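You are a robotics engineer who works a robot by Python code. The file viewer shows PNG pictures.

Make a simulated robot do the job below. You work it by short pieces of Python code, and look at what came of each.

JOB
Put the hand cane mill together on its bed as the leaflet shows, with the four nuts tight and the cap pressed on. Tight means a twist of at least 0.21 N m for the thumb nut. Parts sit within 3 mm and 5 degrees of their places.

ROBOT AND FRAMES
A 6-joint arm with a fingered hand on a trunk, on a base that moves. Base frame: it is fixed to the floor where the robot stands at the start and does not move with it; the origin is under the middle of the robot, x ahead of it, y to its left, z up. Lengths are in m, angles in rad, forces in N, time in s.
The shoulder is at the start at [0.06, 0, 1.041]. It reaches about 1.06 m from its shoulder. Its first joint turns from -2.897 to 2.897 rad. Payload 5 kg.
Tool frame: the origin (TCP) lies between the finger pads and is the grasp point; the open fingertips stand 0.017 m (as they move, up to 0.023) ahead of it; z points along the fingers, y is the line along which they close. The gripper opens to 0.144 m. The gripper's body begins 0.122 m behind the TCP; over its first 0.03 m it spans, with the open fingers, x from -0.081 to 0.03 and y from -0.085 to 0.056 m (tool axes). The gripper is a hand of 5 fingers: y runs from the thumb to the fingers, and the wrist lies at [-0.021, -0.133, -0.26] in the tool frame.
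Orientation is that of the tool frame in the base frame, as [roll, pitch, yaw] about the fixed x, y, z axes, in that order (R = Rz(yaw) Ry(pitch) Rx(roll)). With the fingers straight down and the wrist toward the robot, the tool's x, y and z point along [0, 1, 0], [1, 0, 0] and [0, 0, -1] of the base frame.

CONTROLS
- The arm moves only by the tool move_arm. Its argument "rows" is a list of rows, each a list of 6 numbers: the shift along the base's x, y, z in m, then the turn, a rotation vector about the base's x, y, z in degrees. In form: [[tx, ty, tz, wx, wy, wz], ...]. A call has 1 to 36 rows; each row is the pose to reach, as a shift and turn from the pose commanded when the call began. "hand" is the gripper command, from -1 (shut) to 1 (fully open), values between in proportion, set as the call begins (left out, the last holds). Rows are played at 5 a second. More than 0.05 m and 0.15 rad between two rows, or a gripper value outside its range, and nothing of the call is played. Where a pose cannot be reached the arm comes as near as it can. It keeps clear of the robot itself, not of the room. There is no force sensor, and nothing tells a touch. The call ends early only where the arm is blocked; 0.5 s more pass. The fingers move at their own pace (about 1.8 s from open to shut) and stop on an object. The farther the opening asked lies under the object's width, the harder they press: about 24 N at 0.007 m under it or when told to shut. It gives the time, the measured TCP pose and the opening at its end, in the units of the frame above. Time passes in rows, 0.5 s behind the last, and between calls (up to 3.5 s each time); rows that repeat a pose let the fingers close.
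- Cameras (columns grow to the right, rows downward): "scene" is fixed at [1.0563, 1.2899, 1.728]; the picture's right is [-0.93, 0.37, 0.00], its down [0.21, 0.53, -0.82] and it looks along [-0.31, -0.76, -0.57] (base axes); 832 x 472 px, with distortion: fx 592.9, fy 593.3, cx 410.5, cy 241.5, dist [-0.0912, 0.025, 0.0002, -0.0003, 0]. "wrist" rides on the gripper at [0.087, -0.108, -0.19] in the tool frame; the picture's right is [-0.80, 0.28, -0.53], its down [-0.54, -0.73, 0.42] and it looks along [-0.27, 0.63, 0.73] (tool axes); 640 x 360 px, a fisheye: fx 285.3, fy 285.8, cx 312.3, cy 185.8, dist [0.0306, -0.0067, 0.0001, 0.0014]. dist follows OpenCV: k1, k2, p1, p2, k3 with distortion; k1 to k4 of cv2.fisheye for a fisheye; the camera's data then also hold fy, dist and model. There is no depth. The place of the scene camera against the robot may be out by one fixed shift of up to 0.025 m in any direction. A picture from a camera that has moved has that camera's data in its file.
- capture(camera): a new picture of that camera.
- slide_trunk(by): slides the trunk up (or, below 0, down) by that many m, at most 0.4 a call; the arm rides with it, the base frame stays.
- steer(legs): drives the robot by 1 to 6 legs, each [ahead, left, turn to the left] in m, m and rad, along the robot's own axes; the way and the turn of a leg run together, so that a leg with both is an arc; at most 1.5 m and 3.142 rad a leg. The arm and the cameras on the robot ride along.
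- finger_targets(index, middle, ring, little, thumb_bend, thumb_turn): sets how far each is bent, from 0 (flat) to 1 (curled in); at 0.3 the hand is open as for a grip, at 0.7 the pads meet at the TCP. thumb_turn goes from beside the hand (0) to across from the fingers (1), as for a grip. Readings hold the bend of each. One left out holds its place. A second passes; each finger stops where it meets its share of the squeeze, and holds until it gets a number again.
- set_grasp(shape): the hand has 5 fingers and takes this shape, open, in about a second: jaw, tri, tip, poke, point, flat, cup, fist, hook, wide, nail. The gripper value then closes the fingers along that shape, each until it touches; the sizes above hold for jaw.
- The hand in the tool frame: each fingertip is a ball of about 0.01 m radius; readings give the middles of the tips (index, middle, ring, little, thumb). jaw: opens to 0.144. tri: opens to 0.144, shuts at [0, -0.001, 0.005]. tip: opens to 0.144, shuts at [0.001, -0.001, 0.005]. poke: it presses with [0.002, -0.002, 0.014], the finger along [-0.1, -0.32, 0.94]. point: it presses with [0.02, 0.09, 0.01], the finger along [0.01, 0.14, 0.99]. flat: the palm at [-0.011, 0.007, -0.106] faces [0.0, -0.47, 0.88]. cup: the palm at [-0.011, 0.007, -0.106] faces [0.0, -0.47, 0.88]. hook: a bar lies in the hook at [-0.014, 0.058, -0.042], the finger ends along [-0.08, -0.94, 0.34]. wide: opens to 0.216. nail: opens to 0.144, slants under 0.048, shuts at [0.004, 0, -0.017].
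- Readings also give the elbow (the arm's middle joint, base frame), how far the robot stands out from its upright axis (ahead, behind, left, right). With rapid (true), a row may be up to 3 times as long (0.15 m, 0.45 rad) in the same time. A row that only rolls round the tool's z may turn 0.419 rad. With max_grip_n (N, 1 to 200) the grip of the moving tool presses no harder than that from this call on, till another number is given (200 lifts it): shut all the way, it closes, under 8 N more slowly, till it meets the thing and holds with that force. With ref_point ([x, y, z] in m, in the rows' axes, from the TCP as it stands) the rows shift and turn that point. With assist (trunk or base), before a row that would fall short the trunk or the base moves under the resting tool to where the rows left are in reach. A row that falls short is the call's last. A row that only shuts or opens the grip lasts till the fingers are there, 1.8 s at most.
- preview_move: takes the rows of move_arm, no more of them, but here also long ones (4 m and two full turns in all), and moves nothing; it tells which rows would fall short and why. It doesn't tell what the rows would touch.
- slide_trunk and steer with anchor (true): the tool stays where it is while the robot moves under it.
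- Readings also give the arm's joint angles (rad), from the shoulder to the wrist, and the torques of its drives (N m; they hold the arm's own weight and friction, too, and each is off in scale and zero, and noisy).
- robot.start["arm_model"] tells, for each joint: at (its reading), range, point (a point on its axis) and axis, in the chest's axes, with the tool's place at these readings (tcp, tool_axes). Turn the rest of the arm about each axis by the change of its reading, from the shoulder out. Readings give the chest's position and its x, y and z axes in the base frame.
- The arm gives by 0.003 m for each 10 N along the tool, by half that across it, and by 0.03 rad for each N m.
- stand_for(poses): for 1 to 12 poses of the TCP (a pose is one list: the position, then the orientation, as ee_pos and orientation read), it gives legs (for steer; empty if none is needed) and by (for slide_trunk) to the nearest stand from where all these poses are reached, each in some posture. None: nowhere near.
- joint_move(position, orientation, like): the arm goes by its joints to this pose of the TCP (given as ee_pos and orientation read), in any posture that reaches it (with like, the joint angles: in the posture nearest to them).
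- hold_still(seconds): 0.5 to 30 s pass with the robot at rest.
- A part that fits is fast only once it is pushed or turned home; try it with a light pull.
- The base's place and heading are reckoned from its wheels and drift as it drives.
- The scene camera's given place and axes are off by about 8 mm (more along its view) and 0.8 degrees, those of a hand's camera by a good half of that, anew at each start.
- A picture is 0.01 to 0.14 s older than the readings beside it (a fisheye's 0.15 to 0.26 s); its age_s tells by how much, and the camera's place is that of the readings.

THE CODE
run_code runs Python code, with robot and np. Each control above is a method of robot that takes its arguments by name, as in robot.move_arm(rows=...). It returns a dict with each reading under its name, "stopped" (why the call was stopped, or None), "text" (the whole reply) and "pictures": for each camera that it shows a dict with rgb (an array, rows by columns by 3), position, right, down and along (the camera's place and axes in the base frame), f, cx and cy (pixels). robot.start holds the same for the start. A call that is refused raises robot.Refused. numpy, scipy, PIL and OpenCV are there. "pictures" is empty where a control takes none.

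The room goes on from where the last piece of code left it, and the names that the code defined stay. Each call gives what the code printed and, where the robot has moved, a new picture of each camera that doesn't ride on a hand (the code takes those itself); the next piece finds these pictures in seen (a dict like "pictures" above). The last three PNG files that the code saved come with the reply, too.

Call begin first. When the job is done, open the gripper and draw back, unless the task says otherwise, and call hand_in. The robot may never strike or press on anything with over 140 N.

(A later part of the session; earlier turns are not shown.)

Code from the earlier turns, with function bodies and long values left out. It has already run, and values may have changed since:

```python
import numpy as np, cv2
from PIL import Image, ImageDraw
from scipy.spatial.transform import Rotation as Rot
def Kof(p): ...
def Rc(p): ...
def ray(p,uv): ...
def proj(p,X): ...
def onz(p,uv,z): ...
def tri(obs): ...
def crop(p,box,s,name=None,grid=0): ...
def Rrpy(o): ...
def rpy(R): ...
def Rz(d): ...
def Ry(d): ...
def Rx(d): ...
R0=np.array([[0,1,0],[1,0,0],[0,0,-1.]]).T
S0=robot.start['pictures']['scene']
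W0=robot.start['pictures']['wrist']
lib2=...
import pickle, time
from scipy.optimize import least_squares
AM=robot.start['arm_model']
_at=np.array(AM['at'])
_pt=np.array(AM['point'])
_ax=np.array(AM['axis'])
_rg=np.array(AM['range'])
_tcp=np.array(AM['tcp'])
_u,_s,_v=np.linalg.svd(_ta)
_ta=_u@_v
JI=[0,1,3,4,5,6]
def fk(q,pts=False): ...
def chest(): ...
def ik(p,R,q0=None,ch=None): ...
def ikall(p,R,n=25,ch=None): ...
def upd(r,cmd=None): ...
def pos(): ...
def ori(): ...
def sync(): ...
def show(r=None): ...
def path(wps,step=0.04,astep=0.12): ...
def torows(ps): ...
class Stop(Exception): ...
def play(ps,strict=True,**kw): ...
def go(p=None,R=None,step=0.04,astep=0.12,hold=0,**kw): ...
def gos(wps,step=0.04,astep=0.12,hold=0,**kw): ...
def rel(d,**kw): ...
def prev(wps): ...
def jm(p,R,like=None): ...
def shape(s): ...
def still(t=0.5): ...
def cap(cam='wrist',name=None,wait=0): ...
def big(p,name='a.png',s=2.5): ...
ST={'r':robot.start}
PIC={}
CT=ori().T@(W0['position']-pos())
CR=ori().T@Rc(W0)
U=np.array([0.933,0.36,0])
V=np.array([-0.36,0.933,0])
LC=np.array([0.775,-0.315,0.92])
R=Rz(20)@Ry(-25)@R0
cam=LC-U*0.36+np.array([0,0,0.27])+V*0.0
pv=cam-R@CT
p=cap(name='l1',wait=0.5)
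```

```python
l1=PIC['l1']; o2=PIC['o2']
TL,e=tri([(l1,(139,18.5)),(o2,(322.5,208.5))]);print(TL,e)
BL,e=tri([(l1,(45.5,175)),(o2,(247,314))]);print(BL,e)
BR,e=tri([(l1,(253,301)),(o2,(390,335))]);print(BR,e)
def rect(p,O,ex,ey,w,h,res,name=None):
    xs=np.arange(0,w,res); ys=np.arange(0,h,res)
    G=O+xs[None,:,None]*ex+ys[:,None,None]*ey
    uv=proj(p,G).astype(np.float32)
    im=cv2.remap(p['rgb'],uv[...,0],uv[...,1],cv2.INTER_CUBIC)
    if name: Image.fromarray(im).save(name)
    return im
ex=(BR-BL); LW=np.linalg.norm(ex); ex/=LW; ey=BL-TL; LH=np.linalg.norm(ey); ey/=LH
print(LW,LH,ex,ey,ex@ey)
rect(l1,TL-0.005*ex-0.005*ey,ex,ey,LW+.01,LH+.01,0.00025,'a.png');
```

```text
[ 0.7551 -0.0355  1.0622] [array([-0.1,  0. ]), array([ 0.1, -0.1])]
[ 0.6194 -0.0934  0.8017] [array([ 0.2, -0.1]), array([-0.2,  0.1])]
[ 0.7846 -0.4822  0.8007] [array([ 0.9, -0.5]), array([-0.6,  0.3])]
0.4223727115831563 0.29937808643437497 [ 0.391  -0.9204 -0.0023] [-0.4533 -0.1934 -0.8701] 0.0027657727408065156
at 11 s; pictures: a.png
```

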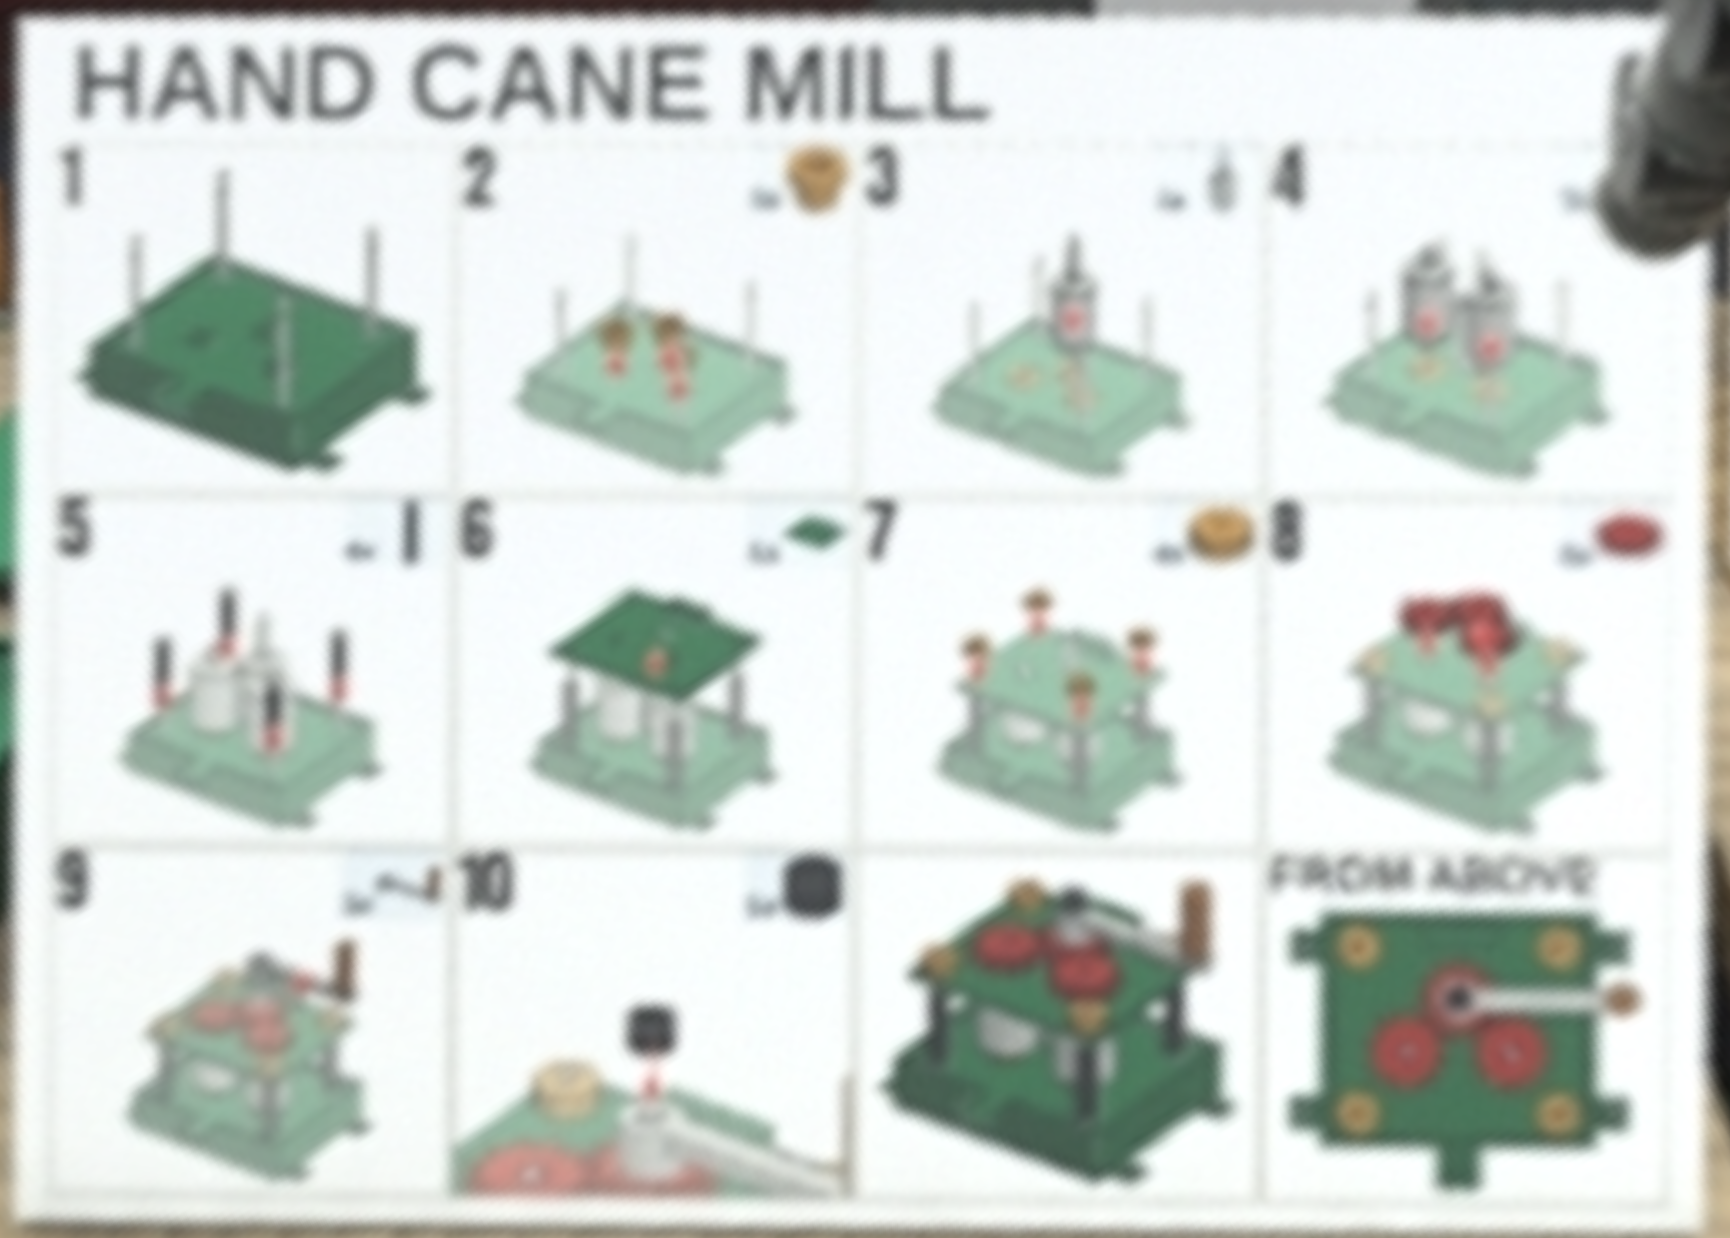

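```python
nL=np.cross(ey,ex); nL*=np.sign(nL[2]); print(nL)
def fakecam(p,R):
    f=dict(W0); f['position']=p+R@CT; f['right'],f['down'],f['along']=(R@CR).T; return f
import itertools
box=np.array(list(itertools.product((-0.082,0.04),(-0.074,0.058),(-0.184,-0.017))))
cands=[]
for (a,b) in ((0.105,0.15),(0.30,0.10),(0.30,0.21)):
    T=TL+a*ex+b*ey
    cam=T+0.25*nL
    for yaw,pitch in ((-10,-20),(0,-25),(-15,-30),(0,-35)):
        R=Rz(yaw)@Ry(pitch)@R0; p=cam-R@CT
        q,e=ik(p,R)
        _,_,P=fk(q,True); P=P+chest()[0]
        print(a,b,yaw,pitch,p,proj(fakecam(p,R),T).round(),'clear',((box@R.T+p-BL)@nL).min().round(3),q,round(e,4))
```

```text
[-0.8004 -0.3412  0.4928]
0.105 0.15 -10 -20 [ 0.6756 -0.3633  0.9117] [116.  79.] clear 0.065 [ 0.7114  0.4426  0.      1.8204  1.5389  0.5151 -2.1259] 0.0
0.105 0.15 0 -25 [ 0.7055 -0.3359  0.9266] [145. 115.] clear 0.045 [ 0.709   0.4893  0.      1.7601  1.4849  0.7142 -2.2596] 0.0
0.105 0.15 -15 -30 [ 0.6864 -0.3815  0.9426] [ 67. 113.] clear 0.086 [ 0.7207  0.4152  0.      1.8906  1.998   0.5883 -2.5537] 0.0
0.105 0.15 0 -35 [ 0.725  -0.3359  0.9594] [117. 157.] clear 0.055 [ 0.7189  0.491   0.      1.787   1.7023  0.8504 -2.5197] 0.0
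0.3 0.1 -10 -20 [ 0.7745 -0.5331  0.9547] [116.  79.] clear 0.065 [ 0.8008  0.9402  0.      0.8771  0.7396  0.7613 -1.3971] 0.0
0.3 0.1 0 -25 [ 0.8044 -0.5057  0.9697] [145. 115.] clear 0.045 [ 0.797   1.0261  0.      0.7355  0.8263  0.934  -1.604 ] 0.0
0.3 0.1 -15 -30 [ 0.7853 -0.5513  0.9856] [ 67. 113.] clear 0.086 [ 0.81    0.8736  0.      1.0166  1.1672  0.5998 -1.6734] 0.0
0.3 0.1 0 -35 [ 0.8239 -0.5057  1.0024] [117. 157.] clear 0.055 [ 0.805   1.0028  0.      0.8017  1.1214  0.9048 -1.8297] 0.0
0.3 0.21 -10 -20 [ 0.7246 -0.5544  0.859 ] [116.  79.] clear 0.065 [ 0.8734  0.9718  0.      1.0614  1.0334  0.7108 -1.7602] 0.0
0.3 0.21 0 -25 [ 0.7545 -0.527   0.874 ] [145. 115.] clear 0.045 [ 0.8678  1.039   0.      0.9503  1.0495  0.9052 -1.9292] 0.0
0.3 0.21 -15 -30 [ 0.7354 -0.5726  0.8899] [ 67. 113.] clear 0.086 [ 0.8848  0.9271  0.      1.1673  1.4709  0.659  -2.0969] 0.0
0.3 0.21 0 -35 [ 0.774  -0.527   0.9067] [117. 157.] clear 0.055 [ 0.8766  1.0326  0.      0.9879  1.3003  0.9559 -2.1557] 0.0
at 11 s; pictures: none, as the robot has not moved
```

```python
shape('fist')
R=Rz(0)@Ry(-35)@R0
go(pv+nL*0.03,R)
for i,(a,b) in enumerate(((0.33,0.08),(0.32,0.21),(0.105,0.2),(0.105,0.09))):
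    T=TL+a*ex+b*ey; cam=T+0.25*nL
    go(cam-R@CT,R); show(); cap(name='l%d'%(i+2),wait=0.6)
go(ST['p']+nL*0.08+[0,0,.1])
rect(PIC['l2'],TL+0.2*ex-0.005*ey,ex,ey,0.23,0.21,0.0002,'a.png')
rect(PIC['l3'],TL+0.2*ex+0.11*ey,ex,ey,0.23,0.19,0.0002,'b.png')
rect(PIC['l4'],TL+0.0*ex+0.11*ey,ex,ey,0.23,0.19,0.0002,'c.png');
```

```text
t 17.0 pos [0.8427, -0.5293, 1.0227] ori [2.531, -0.003, 1.569] w 0.0002 q [0.812, 1.297, 0.0, 0.218, 0.831, 1.03, -1.494] stop None
t 19.1 pos [0.7796, -0.5448, 0.9086] ori [2.528, -0.003, 1.574] w 0.0002 q [0.888, 1.112, 0.0, 0.843, 1.229, 0.979, -2.07] stop None
t 21.4 pos [0.6987, -0.3464, 0.9194] ori [2.53, 0.002, 1.568] w 0.0002 q [0.768, 0.538, 0.0, 1.841, 1.73, 0.932, -2.658] stop None
t 23.0 pos [0.7496, -0.3236, 1.0143] ori [2.536, -0.001, 1.571] w 0.0002 q [0.675, 0.442, 0.0, 1.707, 1.607, 0.763, -2.309] stop None
at 25 s; pictures: scene, a.png, b.png, c.png
```

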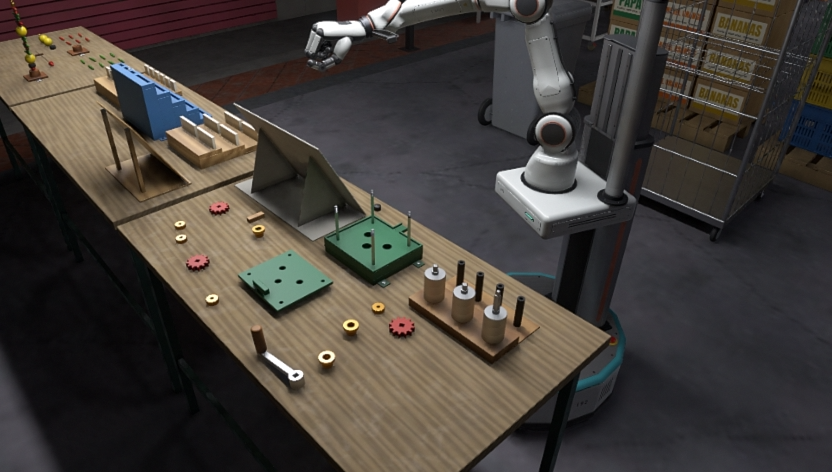

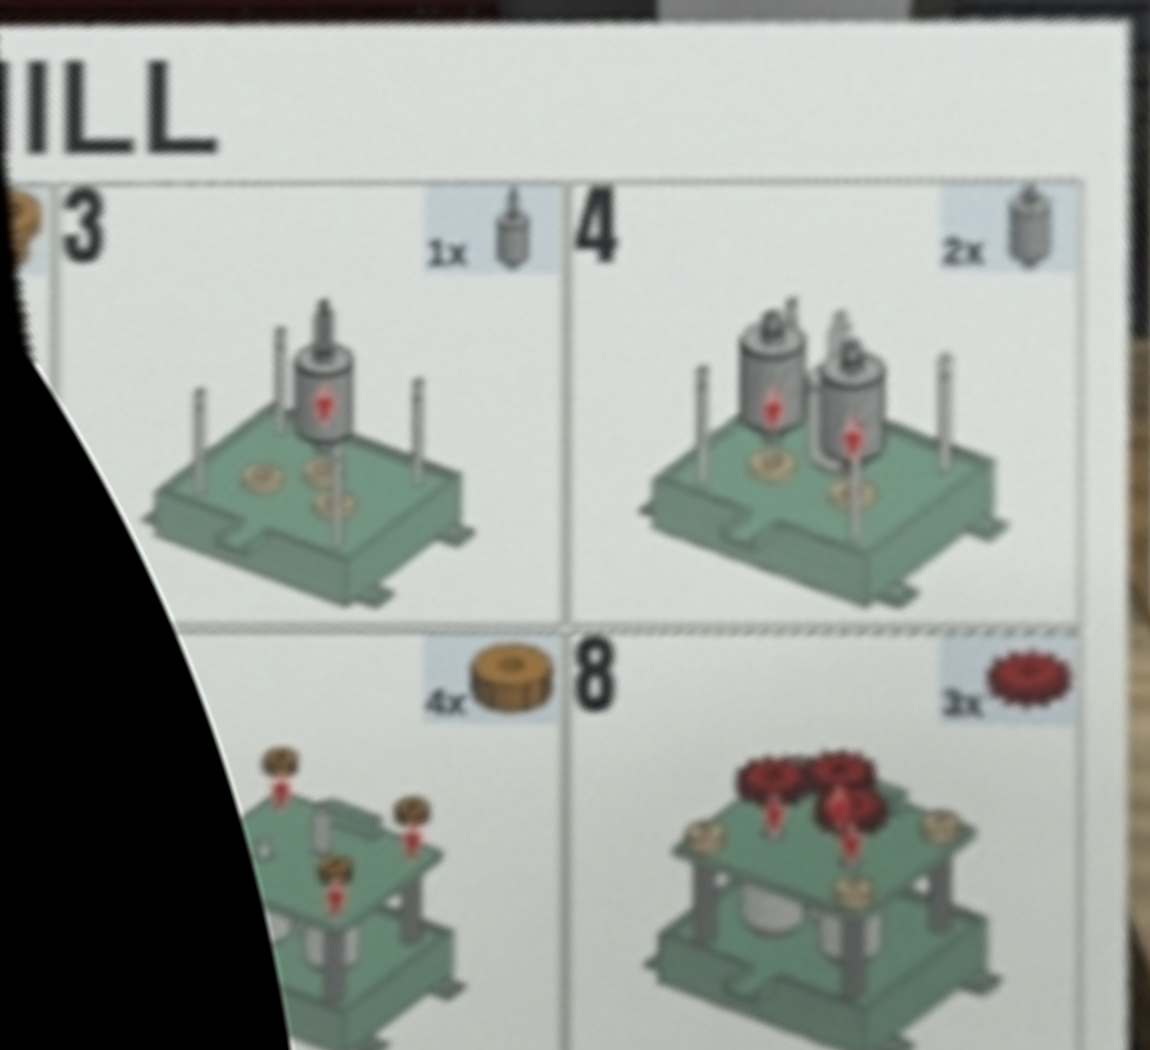

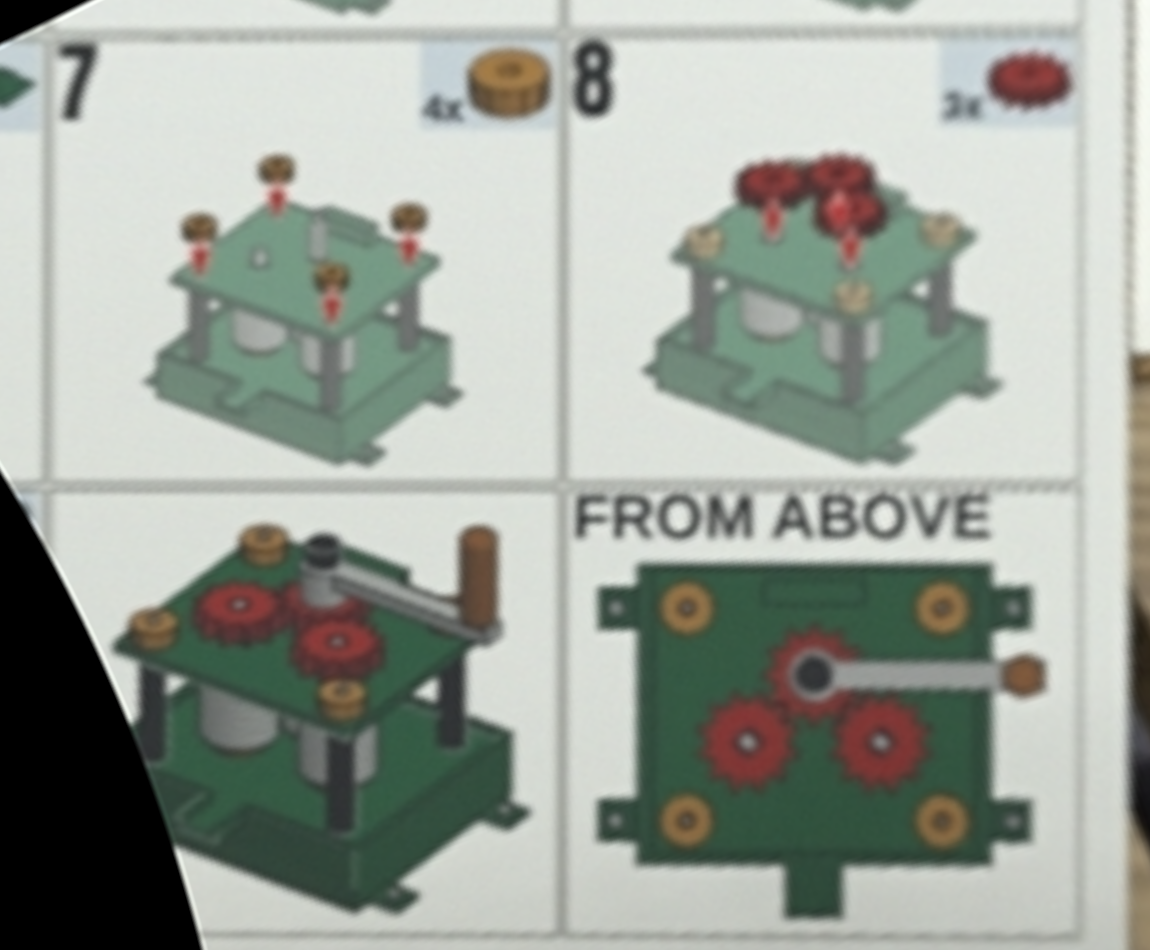

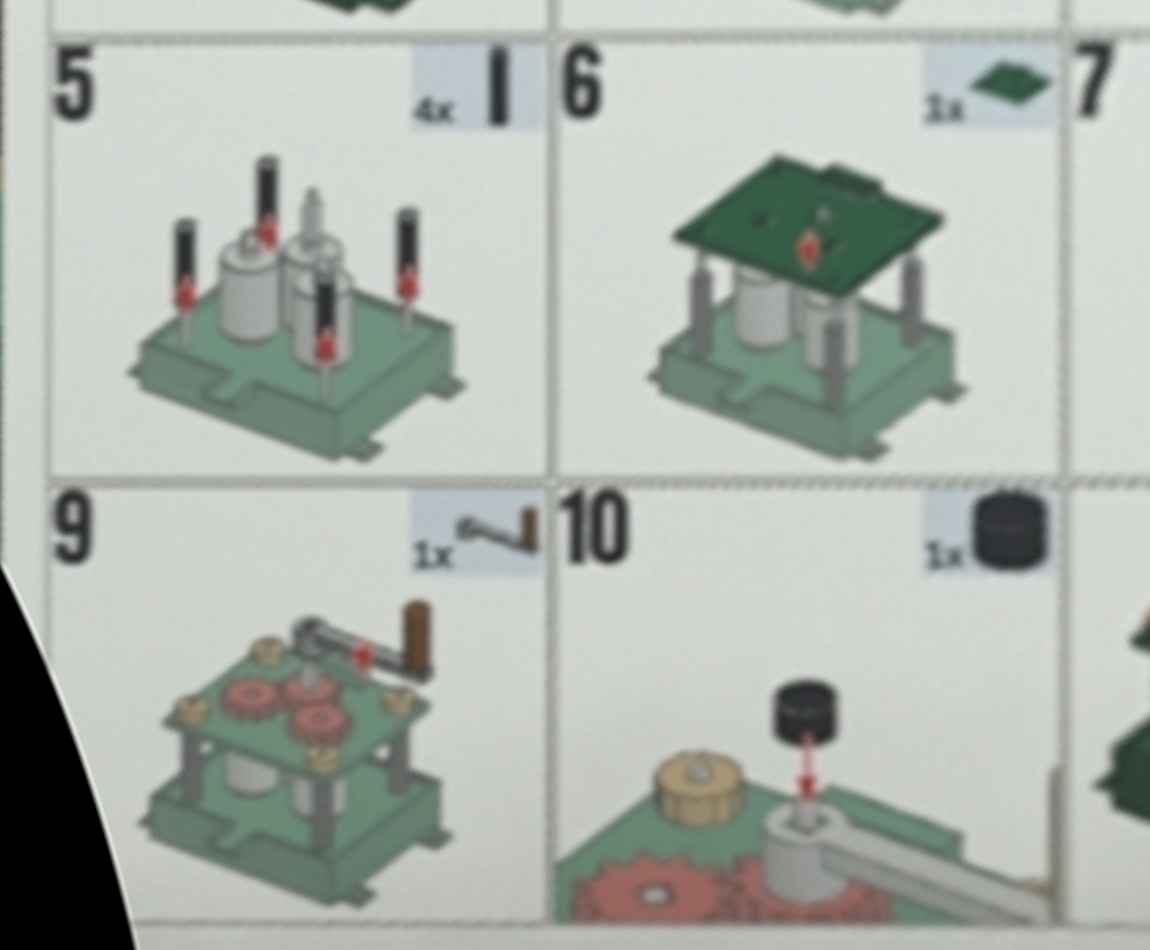

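```python
lib3=r'''
def rotbetween(a,b):
    a=a/np.linalg.norm(a); b=b/np.linalg.norm(b); v=np.cross(a,b); s=np.linalg.norm(v)
    if s<1e-9: return np.eye(3)
    return Rot.from_rotvec(v/s*np.arctan2(s,a@b)).as_matrix()
def lookpose(T,dist,d=(0,0,-1),px=(200,170),yaw=0):
    R=Rz(yaw)@R0; d=np.array(d,float); d/=np.linalg.norm(d)
    r=ray(fakecam(np.zeros(3),R),px)
    R=rotbetween(r,d)@R
    cam=np.array(T,float)-d*dist
    return cam-R@CT,R
def top(p,c,z,half=0.05,res=0.0002,name=None,ang=0):
    # view from above: x(base) up, y(base) left
    ex=Rz(ang)@np.array([0,-1.,0]); ey=Rz(ang)@np.array([-1.,0,0])
    O=np.array([c[0],c[1],z])-half*(ex+ey)
    return rect(p,O,ex,ey,2*half,2*half,res,name)
'''
exec(lib3); open('lib3.py','w').write(lib3)
for T,d in (((0.665,0.07,0.85),0.33),((0.55,0.36,0.87),0.33),((0.76,0.34,0.81),0.3),((0.9,0.11,0.81),0.33)):
    for yaw in (20,60,90,120):
        p,R=lookpose(T,d,yaw=yaw); q,e=ik(p,R); print(T,yaw,p,R[:,2],q,round(e,4))
```

```text
(0.665, 0.07, 0.85) 20 [ 0.6993 -0.0328  0.97  ] [-0.447  -0.2557 -0.8572] [ 0.0307  0.6422  0.      1.1188 -0.4668  1.4747 -0.8246] 0.0
(0.665, 0.07, 0.85) 60 [0.7573 0.0133 0.97  ] [-0.1781 -0.4832 -0.8572] [-0.0475  0.841   0.      0.7908 -0.4464  1.6467 -1.5297] 0.0
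(0.665, 0.07, 0.85) 90 [0.7733 0.0671 0.97  ] [ 0.0874 -0.5075 -0.8572] [-0.1225  0.9014  0.      0.6872 -0.4393  1.7505 -2.0239] 0.0
(0.665, 0.07, 0.85) 120 [0.7602 0.1216 0.97  ] [ 0.3295 -0.3958 -0.8572] [-0.1969  0.83    0.      0.8101 -0.4087  1.7549 -2.4804] 0.0
(0.55, 0.36, 0.87) 20 [0.5843 0.2572 0.99  ] [-0.447  -0.2557 -0.8572] [-0.465   0.4666  0.      1.3412 -0.5264  1.461  -0.3043] 0.0
(0.55, 0.36, 0.87) 60 [0.6423 0.3033 0.99  ] [-0.1781 -0.4832 -0.8572] [-0.5043  0.6968  0.      0.984  -0.4813  1.5732 -1.0336] 0.0
(0.55, 0.36, 0.87) 90 [0.6583 0.3571 0.99  ] [ 0.0874 -0.5075 -0.8572] [-0.567   0.8496  0.      0.7294 -0.4773  1.7183 -1.5619] 0.0
(0.55, 0.36, 0.87) 120 [0.6452 0.4116 0.99  ] [ 0.3295 -0.3958 -0.8572] [-0.642   0.9162  0.      0.6147 -0.4766  1.8309 -2.059 ] 0.0
(0.76, 0.34, 0.81) 20 [0.7943 0.2372 0.9   ] [-0.447  -0.2557 -0.8572] [-0.3224  1.2659  0.      0.2053 -0.6344  1.774  -0.6043] 0.02
(0.76, 0.34, 0.81) 60 [0.8523 0.2833 0.9   ] [-0.1781 -0.4832 -0.8572] [-0.3643  1.2779  0.      0.2052 -0.445   1.5355 -1.1749] 0.0548
(0.76, 0.34, 0.81) 90 [0.8683 0.3371 0.9   ] [ 0.0874 -0.5075 -0.8572] [-0.4188  1.2876  0.      0.2052 -0.3533  1.4727 -1.6445] 0.0694
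(0.76, 0.34, 0.81) 120 [0.8552 0.3916 0.9   ] [ 0.3295 -0.3958 -0.8572] [-0.4801  1.2914  0.      0.2052 -0.3231  1.5198 -2.1356] 0.0707
(0.9, 0.11, 0.81) 20 [0.9343 0.0072 0.93  ] [-0.447  -0.2557 -0.8572] [-0.0228  1.2493  0.      0.2052 -0.4661  1.4545 -0.7734] 0.0786
(0.9, 0.11, 0.81) 60 [0.9923 0.0533 0.93  ] [-0.1781 -0.4832 -0.8572] [-0.078   1.2715  0.      0.2052 -0.3066  1.2913 -1.407 ] 0.1065
(0.9, 0.11, 0.81) 90 [1.0083 0.1071 0.93  ] [ 0.0874 -0.5075 -0.8572] [-0.1334  1.2811  0.      0.2053 -0.2459  1.2957 -1.9058] 0.1134
(0.9, 0.11, 0.81) 120 [0.9952 0.1616 0.93  ] [ 0.3295 -0.3958 -0.8572] [-0.189   1.2797  0.      0.2052 -0.2558  1.4055 -2.4101] 0.1061
at 25 s; pictures: none, as the robot has not moved
```

```python
import os; print(os.cpu_count())
o1=PIC['o1']
print('pillar',onz(o1,(307,66),0),onz(o2,(304.5,72.5),0),onz(o1,(343,83),0),onz(o2,(342,95),0))
print('pole',onz(o1,(118,108),0))
print('far-left corner',tri([(o1,(142.5,64.5)),(o2,(75,23.5)),(W0,(228,8.5))]))
print('near-left corner',tri([(o1,(59.5,319.5)),(W0,(169.5,197))]))
print('near right', onz(PIC['l1'],(256,353),0.8))
Image.fromarray(np.clip((S0['rgb']/255.)**0.5*255,0,255).astype(np.uint8)).resize((1664,944),Image.BICUBIC).save('a.png')
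```

```text
2
pillar [2.7042 0.4069 0.    ] [2.6928 0.4128 0.    ] [2.8701 0.0203 0.    ] [2.8462 0.025  0.    ]
pole [ 1.1924  1.1927 -0.    ]
far-left corner (array([0.8648, 0.8226, 0.798 ]), [array([-1.1, -0.5]), array([ 0.3, -0.4]), array([0.7, 0.9])])
near-left corner (array([0.2556, 0.5791, 0.7892]), [array([-0.9, -0.8]), array([0.9, 0.9])])
near right [ 0.7022 -0.5368  0.8   ]
at 25 s; pictures: a.png
```

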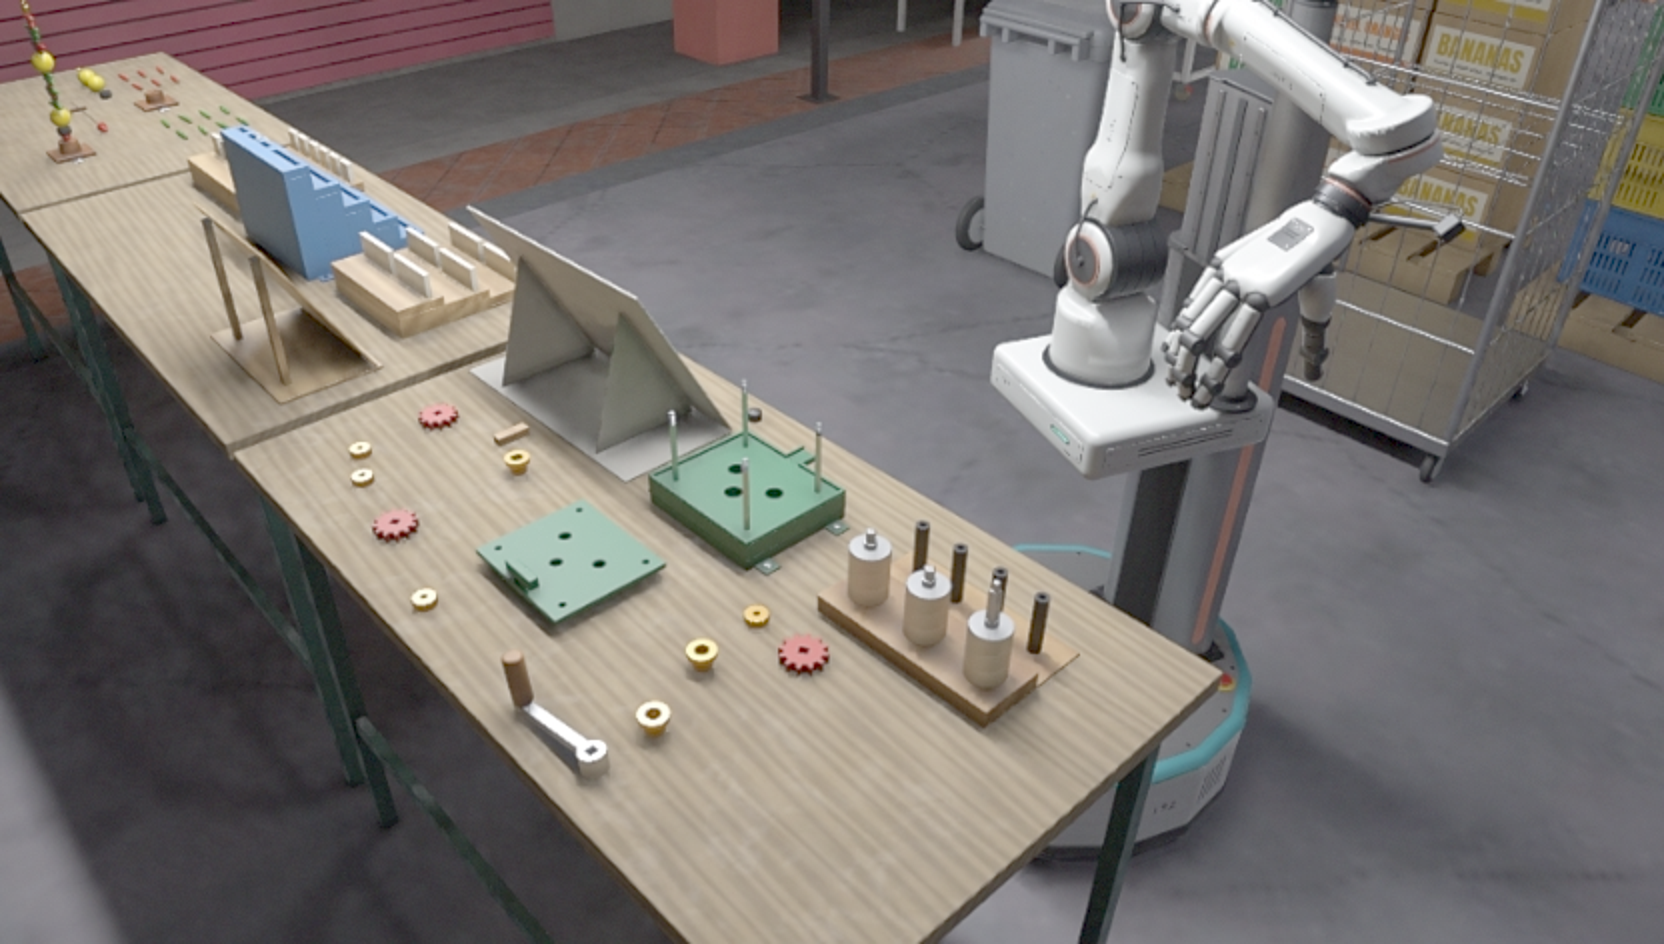

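```python
lib4=r'''
# table frame: X_table = WF.R @ X_base + WF.t
def b2t(p): return WF['R']@np.array(p,float)+WF['t']
def t2b(p): return WF['R'].T@(np.array(p,float)-WF['t'])
def pos(): return b2t(ST['r']['ee_pos'])
def ori(): return WF['R']@Rrpy(ST['r']['orientation'])
def chest(): return b2t(ST['r']['chest position']),WF['R']@np.array(ST['r']['chest axes']).T
def torows(ps):
    return [[float(x) for x in np.r_[WF['R'].T@(p-ST['p']),WF['R'].T@np.degrees(Rot.from_matrix(R@ST['R'].T).as_rotvec())]] for p,R in ps]
def jm(p,R,like=None):
    kw={} if like is None else {'like':[float(x) for x in like]}
    r=robot.joint_move(position=[float(x) for x in t2b(p)],orientation=[float(x) for x in rpy(WF['R'].T@R)],**kw); upd(r,(p,R))
    if r['stopped']: print('STOPPED',r['stopped']); sync()
    return r
def totable(p):
    p=dict(p); p['position']=b2t(p['position'])
    for k in ('right','down','along'): p[k]=WF['R']@p[k]
    return p
def cap(name=None,wait=0.5,cam='wrist'):
    if wait: still(wait)
    p=totable(robot.capture(camera=cam)['pictures'][cam])
    p['tp']=pos(); p['tR']=ori(); p['cp']=ST['p'].copy(); p['cR']=ST['R'].copy(); p['read']={k:v for k,v in ST['r'].items() if k not in('pictures','text')}
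    if name: PIC[name]=p; pickle.dump(p,open('pic_%s.pkl'%name,'wb'))
    return p
def rvd(R): return np.degrees(Rot.from_matrix(R).as_rotvec())
def yawof(R): return np.degrees(np.arctan2(R[1,1],R[0,1]))
def show():
    r=ST['r']
    print('t',r['time'],'pos',pos(),'err mm',((pos()-ST['p'])*1000).round(1),'rot err',rvd(ori()@ST['R'].T).round(2),'yaw %.1f'%yawof(ori()),'w',r['width'],'q',np.round(r['joint angles'],2),r['stopped'] or '')
def basepose():
    x,y,h=ST['r']['robot x, y, heading']; p=b2t([x,y,0])
    return p[0],p[1],np.degrees(h)+rvd(WF['R'])[2]
def drive(u,v,h=0,**kw):
    x,y,a=basepose(); d=Rz(-a)@np.array([u-x,v-y,0])
    legs=[[float(d[0]),float(d[1]),0.]]
    if abs(h-a)>0.5: legs.append([0.,0.,float(np.radians(h-a))])
    r=robot.steer(legs=legs,**kw); upd(r); sync(); print(r['stopped'],basepose()); return r
def trunk(by,**kw):
    r=robot.slide_trunk(by=by,**kw); upd(r); sync(); return r
def RY(a): return Rz(a)@R0
'''
go(np.array([0.55,-0.05,1.22]),R0)
WF={'R':Rz(-21.8),'t':np.zeros(3)}
exec(lib4); open('lib4.py','w').write(lib4); sync()
for k in list(PIC): PIC[k]=totable(PIC[k])
SC=totable(S0)
print(basepose())
drive(0.06,-0.28,0); show()
print(ST['r']['text'])
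```

```text
(np.float64(-0.002618282340440341), np.float64(-0.0008914020337301513), np.float64(-21.685408440973834))
None (np.float64(0.06377452168283289), np.float64(-0.27408475036770263), np.float64(-0.4286742416202891))
t 30.8 pos [ 0.6093 -0.3286  1.2227] err mm [0. 0. 0.] rot err [0. 0. 0.] yaw -0.4 w 0.0002 q [ 0.19 -0.23  0.    1.68 -0.22  1.24 -0.56] 
time: 30.8
ee_pos: [0.6877, -0.0788, 1.2227]
orientation: [-3.139, 0.003, 1.944]
width: 0.0002
shape: fist
bend: [1.0, 1.0, 1.0, 1.0, 0.86, 0.84]
fingertips: [[0.0082, -0.0072, -0.0825], [-0.0134, -0.0105, -0.0829], [-0.0347, -0.0132, -0.0883], [-0.053, -0.0141, -0.0951], [0.0275, 0.0252, -0.0281]]
joint angles: [0.194, -0.229, 0.0, 1.681, -0.216, 1.243, -0.562]
joint torques: [0.97, -13.64, 0.03, -18.99, 0.76, -1.71, 0.13]
elbow: [0.1747, -0.2197, 1.3969]
trunk travel left (down, up): [-0.451, 0.139]
robot x, y, heading: [0.161, -0.2308, 0.373]
stands out: [0.609, 0.319, 0.319, 0.319]
chest position: [0.162, -0.2346, 1.043]
chest axes: [[0.9298, 0.368, -0.0004], [-0.368, 0.9298, -0.0004], [0.0002, 0.0005, 1.0]]
at 31 s; pictures: scene
```

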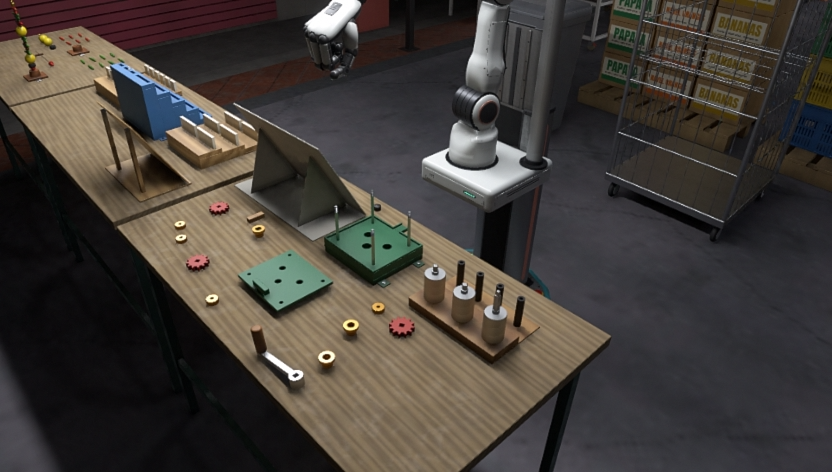

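```python
trunk(0.08); drive(0.125,-0.27,0); show()
BED=np.array([0.636,-0.2,0.84])
for T,d in ((BED+[0,0.02,0.02],0.36),((0.63,0.13,0.87),0.36),((0.85,0.03,0.81),0.33),((0.88,-0.23,0.81),0.36)):
    for yaw in (-30,0,40,90):
        p,R=lookpose(T,d,yaw=yaw); q,e=ik(p,R); print(T,yaw,p,q,round(e,4))
```

```text
None (np.float64(0.12243569452688383), np.float64(-0.2747146714424251), np.float64(-0.3713784621072094))
t 33.7 pos [ 0.6723 -0.3229  1.301 ] err mm [0. 0. 0.] rot err [0. 0. 0.] yaw -0.3 w 0.0002 q [ 0.19 -0.23  0.    1.68 -0.22  1.24 -0.56] 
[ 0.636 -0.18   0.86 ] -30 [ 0.5793 -0.2723  1.01  ] [ 0.0012 -0.004   0.      2.1011 -0.4741  1.1642  0.2548] 0.0
[ 0.636 -0.18   0.86 ] 0 [ 0.6331 -0.2883  1.01  ] [ 0.0145  0.1383  0.      1.9349 -0.4056  1.1186 -0.2953] 0.0
[ 0.636 -0.18   0.86 ] 40 [ 0.7034 -0.2648  1.01  ] [-0.0515  0.3045  0.      1.7183 -0.3116  1.1449 -0.9904] 0.0
[ 0.636 -0.18   0.86 ] 90 [ 0.7443 -0.1829  1.01  ] [-0.1993  0.4002  0.      1.5836 -0.2355  1.2396 -1.7943] 0.0
(0.63, 0.13, 0.87) -30 [0.5733 0.0377 1.02  ] [-0.6523  0.2432  0.      1.7759 -0.5396  1.3713  0.8188] 0.0
(0.63, 0.13, 0.87) 0 [0.6271 0.0217 1.02  ] [-0.5839  0.3503  0.      1.6299 -0.5185  1.3168  0.2455] 0.0
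(0.63, 0.13, 0.87) 40 [0.6974 0.0452 1.02  ] [-0.5736  0.5526  0.      1.3312 -0.4551  1.3397 -0.5049] 0.0
(0.63, 0.13, 0.87) 90 [0.7383 0.1271 1.02  ] [-0.6568  0.7946  0.      0.9405 -0.401   1.5098 -1.3946] 0.0
(0.85, 0.03, 0.81) -30 [ 0.7933 -0.0623  0.93  ] [-0.324   0.7475  0.      1.2422 -0.5371  1.3501  0.4992] 0.0
(0.85, 0.03, 0.81) 0 [ 0.8471 -0.0783  0.93  ] [-0.2915  0.9204  0.      0.9441 -0.5265  1.4131 -0.1032] 0.0
(0.85, 0.03, 0.81) 40 [ 0.9174 -0.0548  0.93  ] [-0.3101  1.3283  0.      0.2053 -0.5607  1.7154 -0.9431] 0.0103
(0.85, 0.03, 0.81) 90 [0.9583 0.0271 0.93  ] [-0.3979  1.3362  0.      0.2052 -0.3882  1.5665 -1.6918] 0.0399
(0.88, -0.23, 0.81) -30 [ 0.8233 -0.3223  0.96  ] [ 0.0758  0.7131  0.      1.2229 -0.5186  1.3479  0.0898] 0.0
(0.88, -0.23, 0.81) 0 [ 0.8771 -0.3383  0.96  ] [ 0.0788  0.912   0.      0.8843 -0.4985  1.4523 -0.5058] 0.0
(0.88, -0.23, 0.81) 40 [ 0.9474 -0.3148  0.96  ] [ 0.0284  1.2888  0.      0.2052 -0.536   1.7675 -1.3084] 0.0094
(0.88, -0.23, 0.81) 90 [ 0.9883 -0.2329  0.96  ] [-0.0785  1.2935  0.      0.2052 -0.4304  1.7427 -2.075 ] 0.0246
at 34 s; pictures: scene
```

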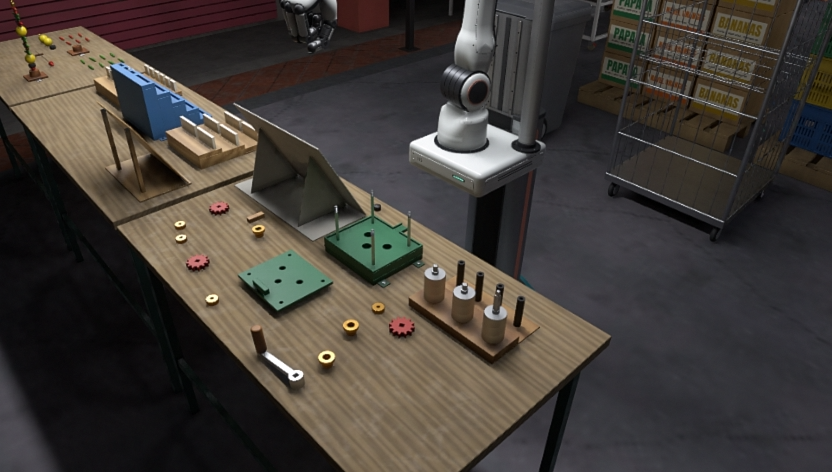

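```python
lib5=r'''
def boxpts(lo,hi,n=5):
    g=[np.linspace(a,b,n) for a,b in zip(lo,hi)]
    return np.array(np.meshgrid(*g)).reshape(3,-1).T
SPAN={'fist':([-0.082,-0.074,-0.184],[0.04,0.058,-0.017]),'jaw':([-0.082,-0.094,-0.184],[0.034,0.103,0.016])}
def dleaf(X):
    d=X-LEAF['TL']; a=np.clip(d@LEAF['ex'],0,0.422); b=np.clip(d@LEAF['ey'],0,0.30)
    return np.linalg.norm(d-a[:,None]*LEAF['ex']-b[:,None]*LEAF['ey'],axis=1)
def clear(p,R,sh='fist',q0=None):
    H=boxpts(*SPAN[sh],n=7)@R.T+p
    Wp=np.array([[-0.021,-0.07,-0.18],[-0.021,-0.1,-0.22],[-0.021,-0.133,-0.26]])@R.T+p
    C=np.array([[0.087,-0.108,-0.19]])@R.T+p
    q,e=ik(p,R,q0); _,_,P=fk(q,True); c,Cx=chest(); P=P@Cx.T+c
    A=np.vstack([np.linspace(P[3],P[5],12),np.linspace(P[5],P[6],3)])
    return dict(hand=round(dleaf(H).min(),3),wrist=round(dleaf(Wp).min()-0.05,3),cam=round(dleaf(C).min()-0.035,3),arm=round(dleaf(A).min()-0.06,3),lowz=round(H[:,2].min(),3),ik=round(e,4))
'''
exec(lib5); open('lib5.py','w').write(lib5)
LEAF={'TL':b2t(TL),'ex':WF['R']@ex,'ey':WF['R']@ey}; print(LEAF)
views=[]
for yaw,d,px in ((40,(0,0,-1),(200,170)),(90,(0,0,-1),(200,170)),(90,(0.35,-0.2,-1),(220,130)),(130,(-0.1,-0.3,-1),(170,200)),(30,(0.1,-0.5,-1),(200,150)),(60,(0.6,0.1,-1),(200,150)),(-20,(0.0,-0.6,-1),(200,150)),(-60,(-0.2,-0.5,-1),(200,170))):
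    p,R=lookpose(BED+[0,0,0.03],0.36,d,px,yaw); views.append((p,R)); print(yaw,p,clear(p,R))
```

```text
{'TL': array([ 0.6879, -0.3134,  1.0622]), 'ex': array([ 0.0212, -0.9998, -0.0023]), 'ey': array([-0.4927, -0.0112, -0.8701])}
40 [ 0.7034 -0.2848  1.02  ] {'hand': np.float64(0.001), 'wrist': np.float64(0.112), 'cam': np.float64(0.173), 'arm': np.float64(0.13), 'lowz': np.float64(1.002), 'ik': np.float64(0.0)}
90 [ 0.7443 -0.2029  1.02  ] {'hand': np.float64(0.056), 'wrist': np.float64(0.165), 'cam': np.float64(0.173), 'arm': np.float64(0.174), 'lowz': np.float64(1.002), 'ik': np.float64(0.0)}
90 [ 0.6867 -0.2138  1.058 ] {'hand': np.float64(0.092), 'wrist': np.float64(0.205), 'cam': np.float64(0.248), 'arm': np.float64(0.22), 'lowz': np.float64(1.011), 'ik': np.float64(0.0)}
130 [ 0.7122 -0.0617  0.9834] {'hand': np.float64(0.196), 'wrist': np.float64(0.279), 'cam': np.float64(0.229), 'arm': np.float64(0.281), 'lowz': np.float64(0.956), 'ik': np.float64(0.0)}
30 [ 0.6517 -0.2314  1.0611] {'hand': np.float64(0.058), 'wrist': np.float64(0.197), 'cam': np.float64(0.278), 'arm': np.float64(0.217), 'lowz': np.float64(1.018), 'ik': np.float64(0.0)}
60 [ 0.6296 -0.298   1.0376] {'hand': np.float64(0.017), 'wrist': np.float64(0.157), 'cam': np.float64(0.239), 'arm': np.float64(0.179), 'lowz': np.float64(1.026), 'ik': np.float64(0.0)}
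-20 [ 0.5666 -0.2015  1.0515] {'hand': np.float64(0.095), 'wrist': np.float64(0.216), 'cam': np.float64(0.29), 'arm': np.float64(0.237), 'lowz': np.float64(1.028), 'ik': np.float64(0.0)}
-60 [ 0.565  -0.1657  1.0374] {'hand': np.float64(0.111), 'wrist': np.float64(0.219), 'cam': np.float64(0.265), 'arm': np.float64(0.237), 'lowz': np.float64(1.027), 'ik': np.float64(0.0)}
at 34 s; pictures: none, as the robot has not moved
```

```python
lib6=r'''
def check(wps,sh='fist',n=1):
    ps=path(wps,0.04,0.2); q=np.array(ST['r']['joint angles']); worst={}
    for p,R in ps:
        c=clear(p,R,sh,q); q,e=ik(p,R,q)
        for k,v in c.items(): worst[k]=float(max(v,worst.get(k,-9)) if k=='ik' else min(v,worst.get(k,9)))
    return worst
def sgo(wps,sh='fist',m=0.02,**kw):
    w=check(wps,sh)
    if min(w['hand'],w['wrist'],w['cam'],w['arm'])<m or w['ik']>0.002: raise Stop('unsafe %s'%w)
    return gos(wps,**kw)
'''
exec(lib6); open('lib6.py','w').write(lib6)
views[0]=(views[0][0]+[0,0.055,0],views[0][1]); views[5]=(views[5][0]+[0,0.05,0],views[5][1])
sgo([(np.array([0.65,-0.18,1.2]),None)])
for i in (7,6,4,0,5,2,1,3):
    sgo([views[i]]); show(); cap('b%d'%i)
def mosaic(ims,cols,name):
    ims=[np.array(i) for i in ims]; h=max(i.shape[0] for i in ims); w=max(i.shape[1] for i in ims)
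    rows=(len(ims)+cols-1)//cols; M=np.zeros((rows*h,cols*w,3),np.uint8)
    for k,i in enumerate(ims): M[k//cols*h:k//cols*h+i.shape[0],k%cols*w:k%cols*w+i.shape[1]]=i
    Image.fromarray(M).save(name)
mosaic([PIC['b%d'%i]['rgb'][:,:440] for i in range(8)],4,'a.png')
crop(PIC['b1'],(70,40,340,310),4,'b.png',20);
```

```text
t 38.6 pos [ 0.5661 -0.1676  1.037 ] err mm [ 1.1 -2.  -0.4] rot err [-0.32 -0.24 -0.4 ] yaw -75.4 w 0.0002 q [-0.47  0.22  0.    1.84 -1.04  1.91  1.1 ] 
t 40.7 pos [ 0.5659 -0.2031  1.0528] err mm [-0.8 -1.6  1.3] rot err [-0.15  0.15 -0.02] yaw -43.5 w 0.0002 q [-0.48  0.16  0.    1.92 -1.13  1.75  0.6 ] 
t 43.3 pos [ 0.6508 -0.2331  1.061 ] err mm [-0.9 -1.7 -0.1] rot err [-0.29 -0.15  0.28] yaw 1.6 w 0.0002 q [-0.4   0.23  0.    1.8  -1.05  1.44 -0.21] 
t 45.5 pos [ 0.703  -0.2311  1.0204] err mm [-0.4 -1.2  0.4] rot err [-0.18 -0.01  0.08] yaw 38.4 w 0.0002 q [-0.11  0.3   0.    1.7  -0.33  1.18 -0.94] 
Traceback (most recent call last):
  File "code16", line 18, in <module>
    sgo([views[i]]); show(); cap('b%d'%i)
    ~~~^^^^^^^^^^^^
Stop: unsafe {'hand': 0.017, 'wrist': 0.136, 'cam': 0.216, 'arm': 0.152, 'lowz': 1.01, 'ik': 0.0}
at 46 s; pictures: scene
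```

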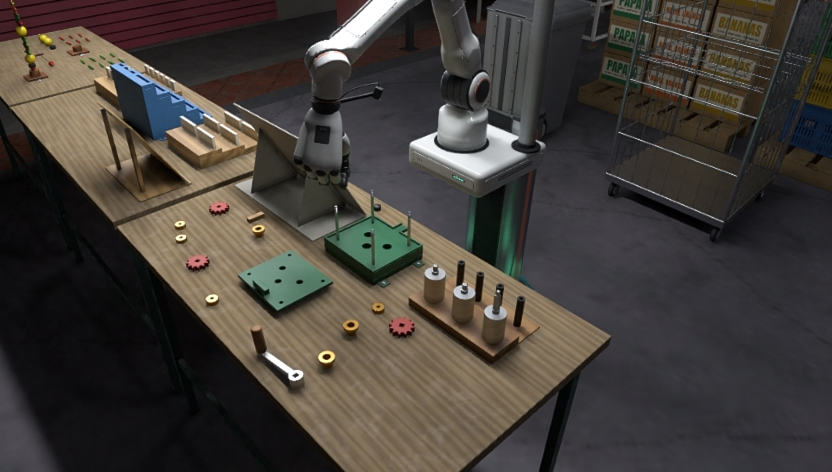

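```python
views[5]=(views[5][0]+[0,0.04,0],views[5][1])
for i in (1,2,5,3):
    sgo([views[i]]); show(); cap('b%d'%i)
def mosaic(ims,cols,name):
    ims=[np.array(i) for i in ims]; h=max(i.shape[0] for i in ims); w=max(i.shape[1] for i in ims)
    rows=(len(ims)+cols-1)//cols; M=np.zeros((rows*h,cols*w,3),np.uint8)
    for k,i in enumerate(ims): M[k//cols*h:k//cols*h+i.shape[0],k%cols*w:k%cols*w+i.shape[1]]=i
    Image.fromarray(M).save(name)
mosaic([PIC['b%d'%i]['rgb'][:,:440] for i in range(8)],4,'a.png')
crop(PIC['b1'],(70,40,340,310),4,'b.png',20);
```

```text
t 48.6 pos [ 0.7438 -0.2047  1.0207] err mm [-0.6 -1.8  0.7] rot err [0.11 0.26 0.07] yaw 88.6 w 0.0002 q [-0.16  0.38  0.    1.59 -0.24  1.27 -1.85] 
t 50.5 pos [ 0.6867 -0.2152  1.0586] err mm [ 0.  -1.4  0.6] rot err [ 0.04 -0.01 -0.17] yaw 61.4 w 0.0002 q [-0.4   0.06  0.    2.   -0.79  0.96 -1.03] 
t 53.4 pos [ 0.6294 -0.2091  1.0384] err mm [-0.2 -1.   0.8] rot err [-0.07 -0.35 -0.04] yaw 41.6 w 0.0002 q [-0.25 -0.28  0.    2.4  -0.4   0.42 -0.55] 
t 58.0 pos [ 0.7121 -0.0635  0.9837] err mm [-0.1 -1.8  0.3] rot err [ 0.05 -0.26 -0.09] yaw 139.8 w 0.0002 q [-0.45  0.59  0.    1.39 -0.42  1.61 -2.4 ]
at 58 s; pictures: scene, a.png, b.png
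```

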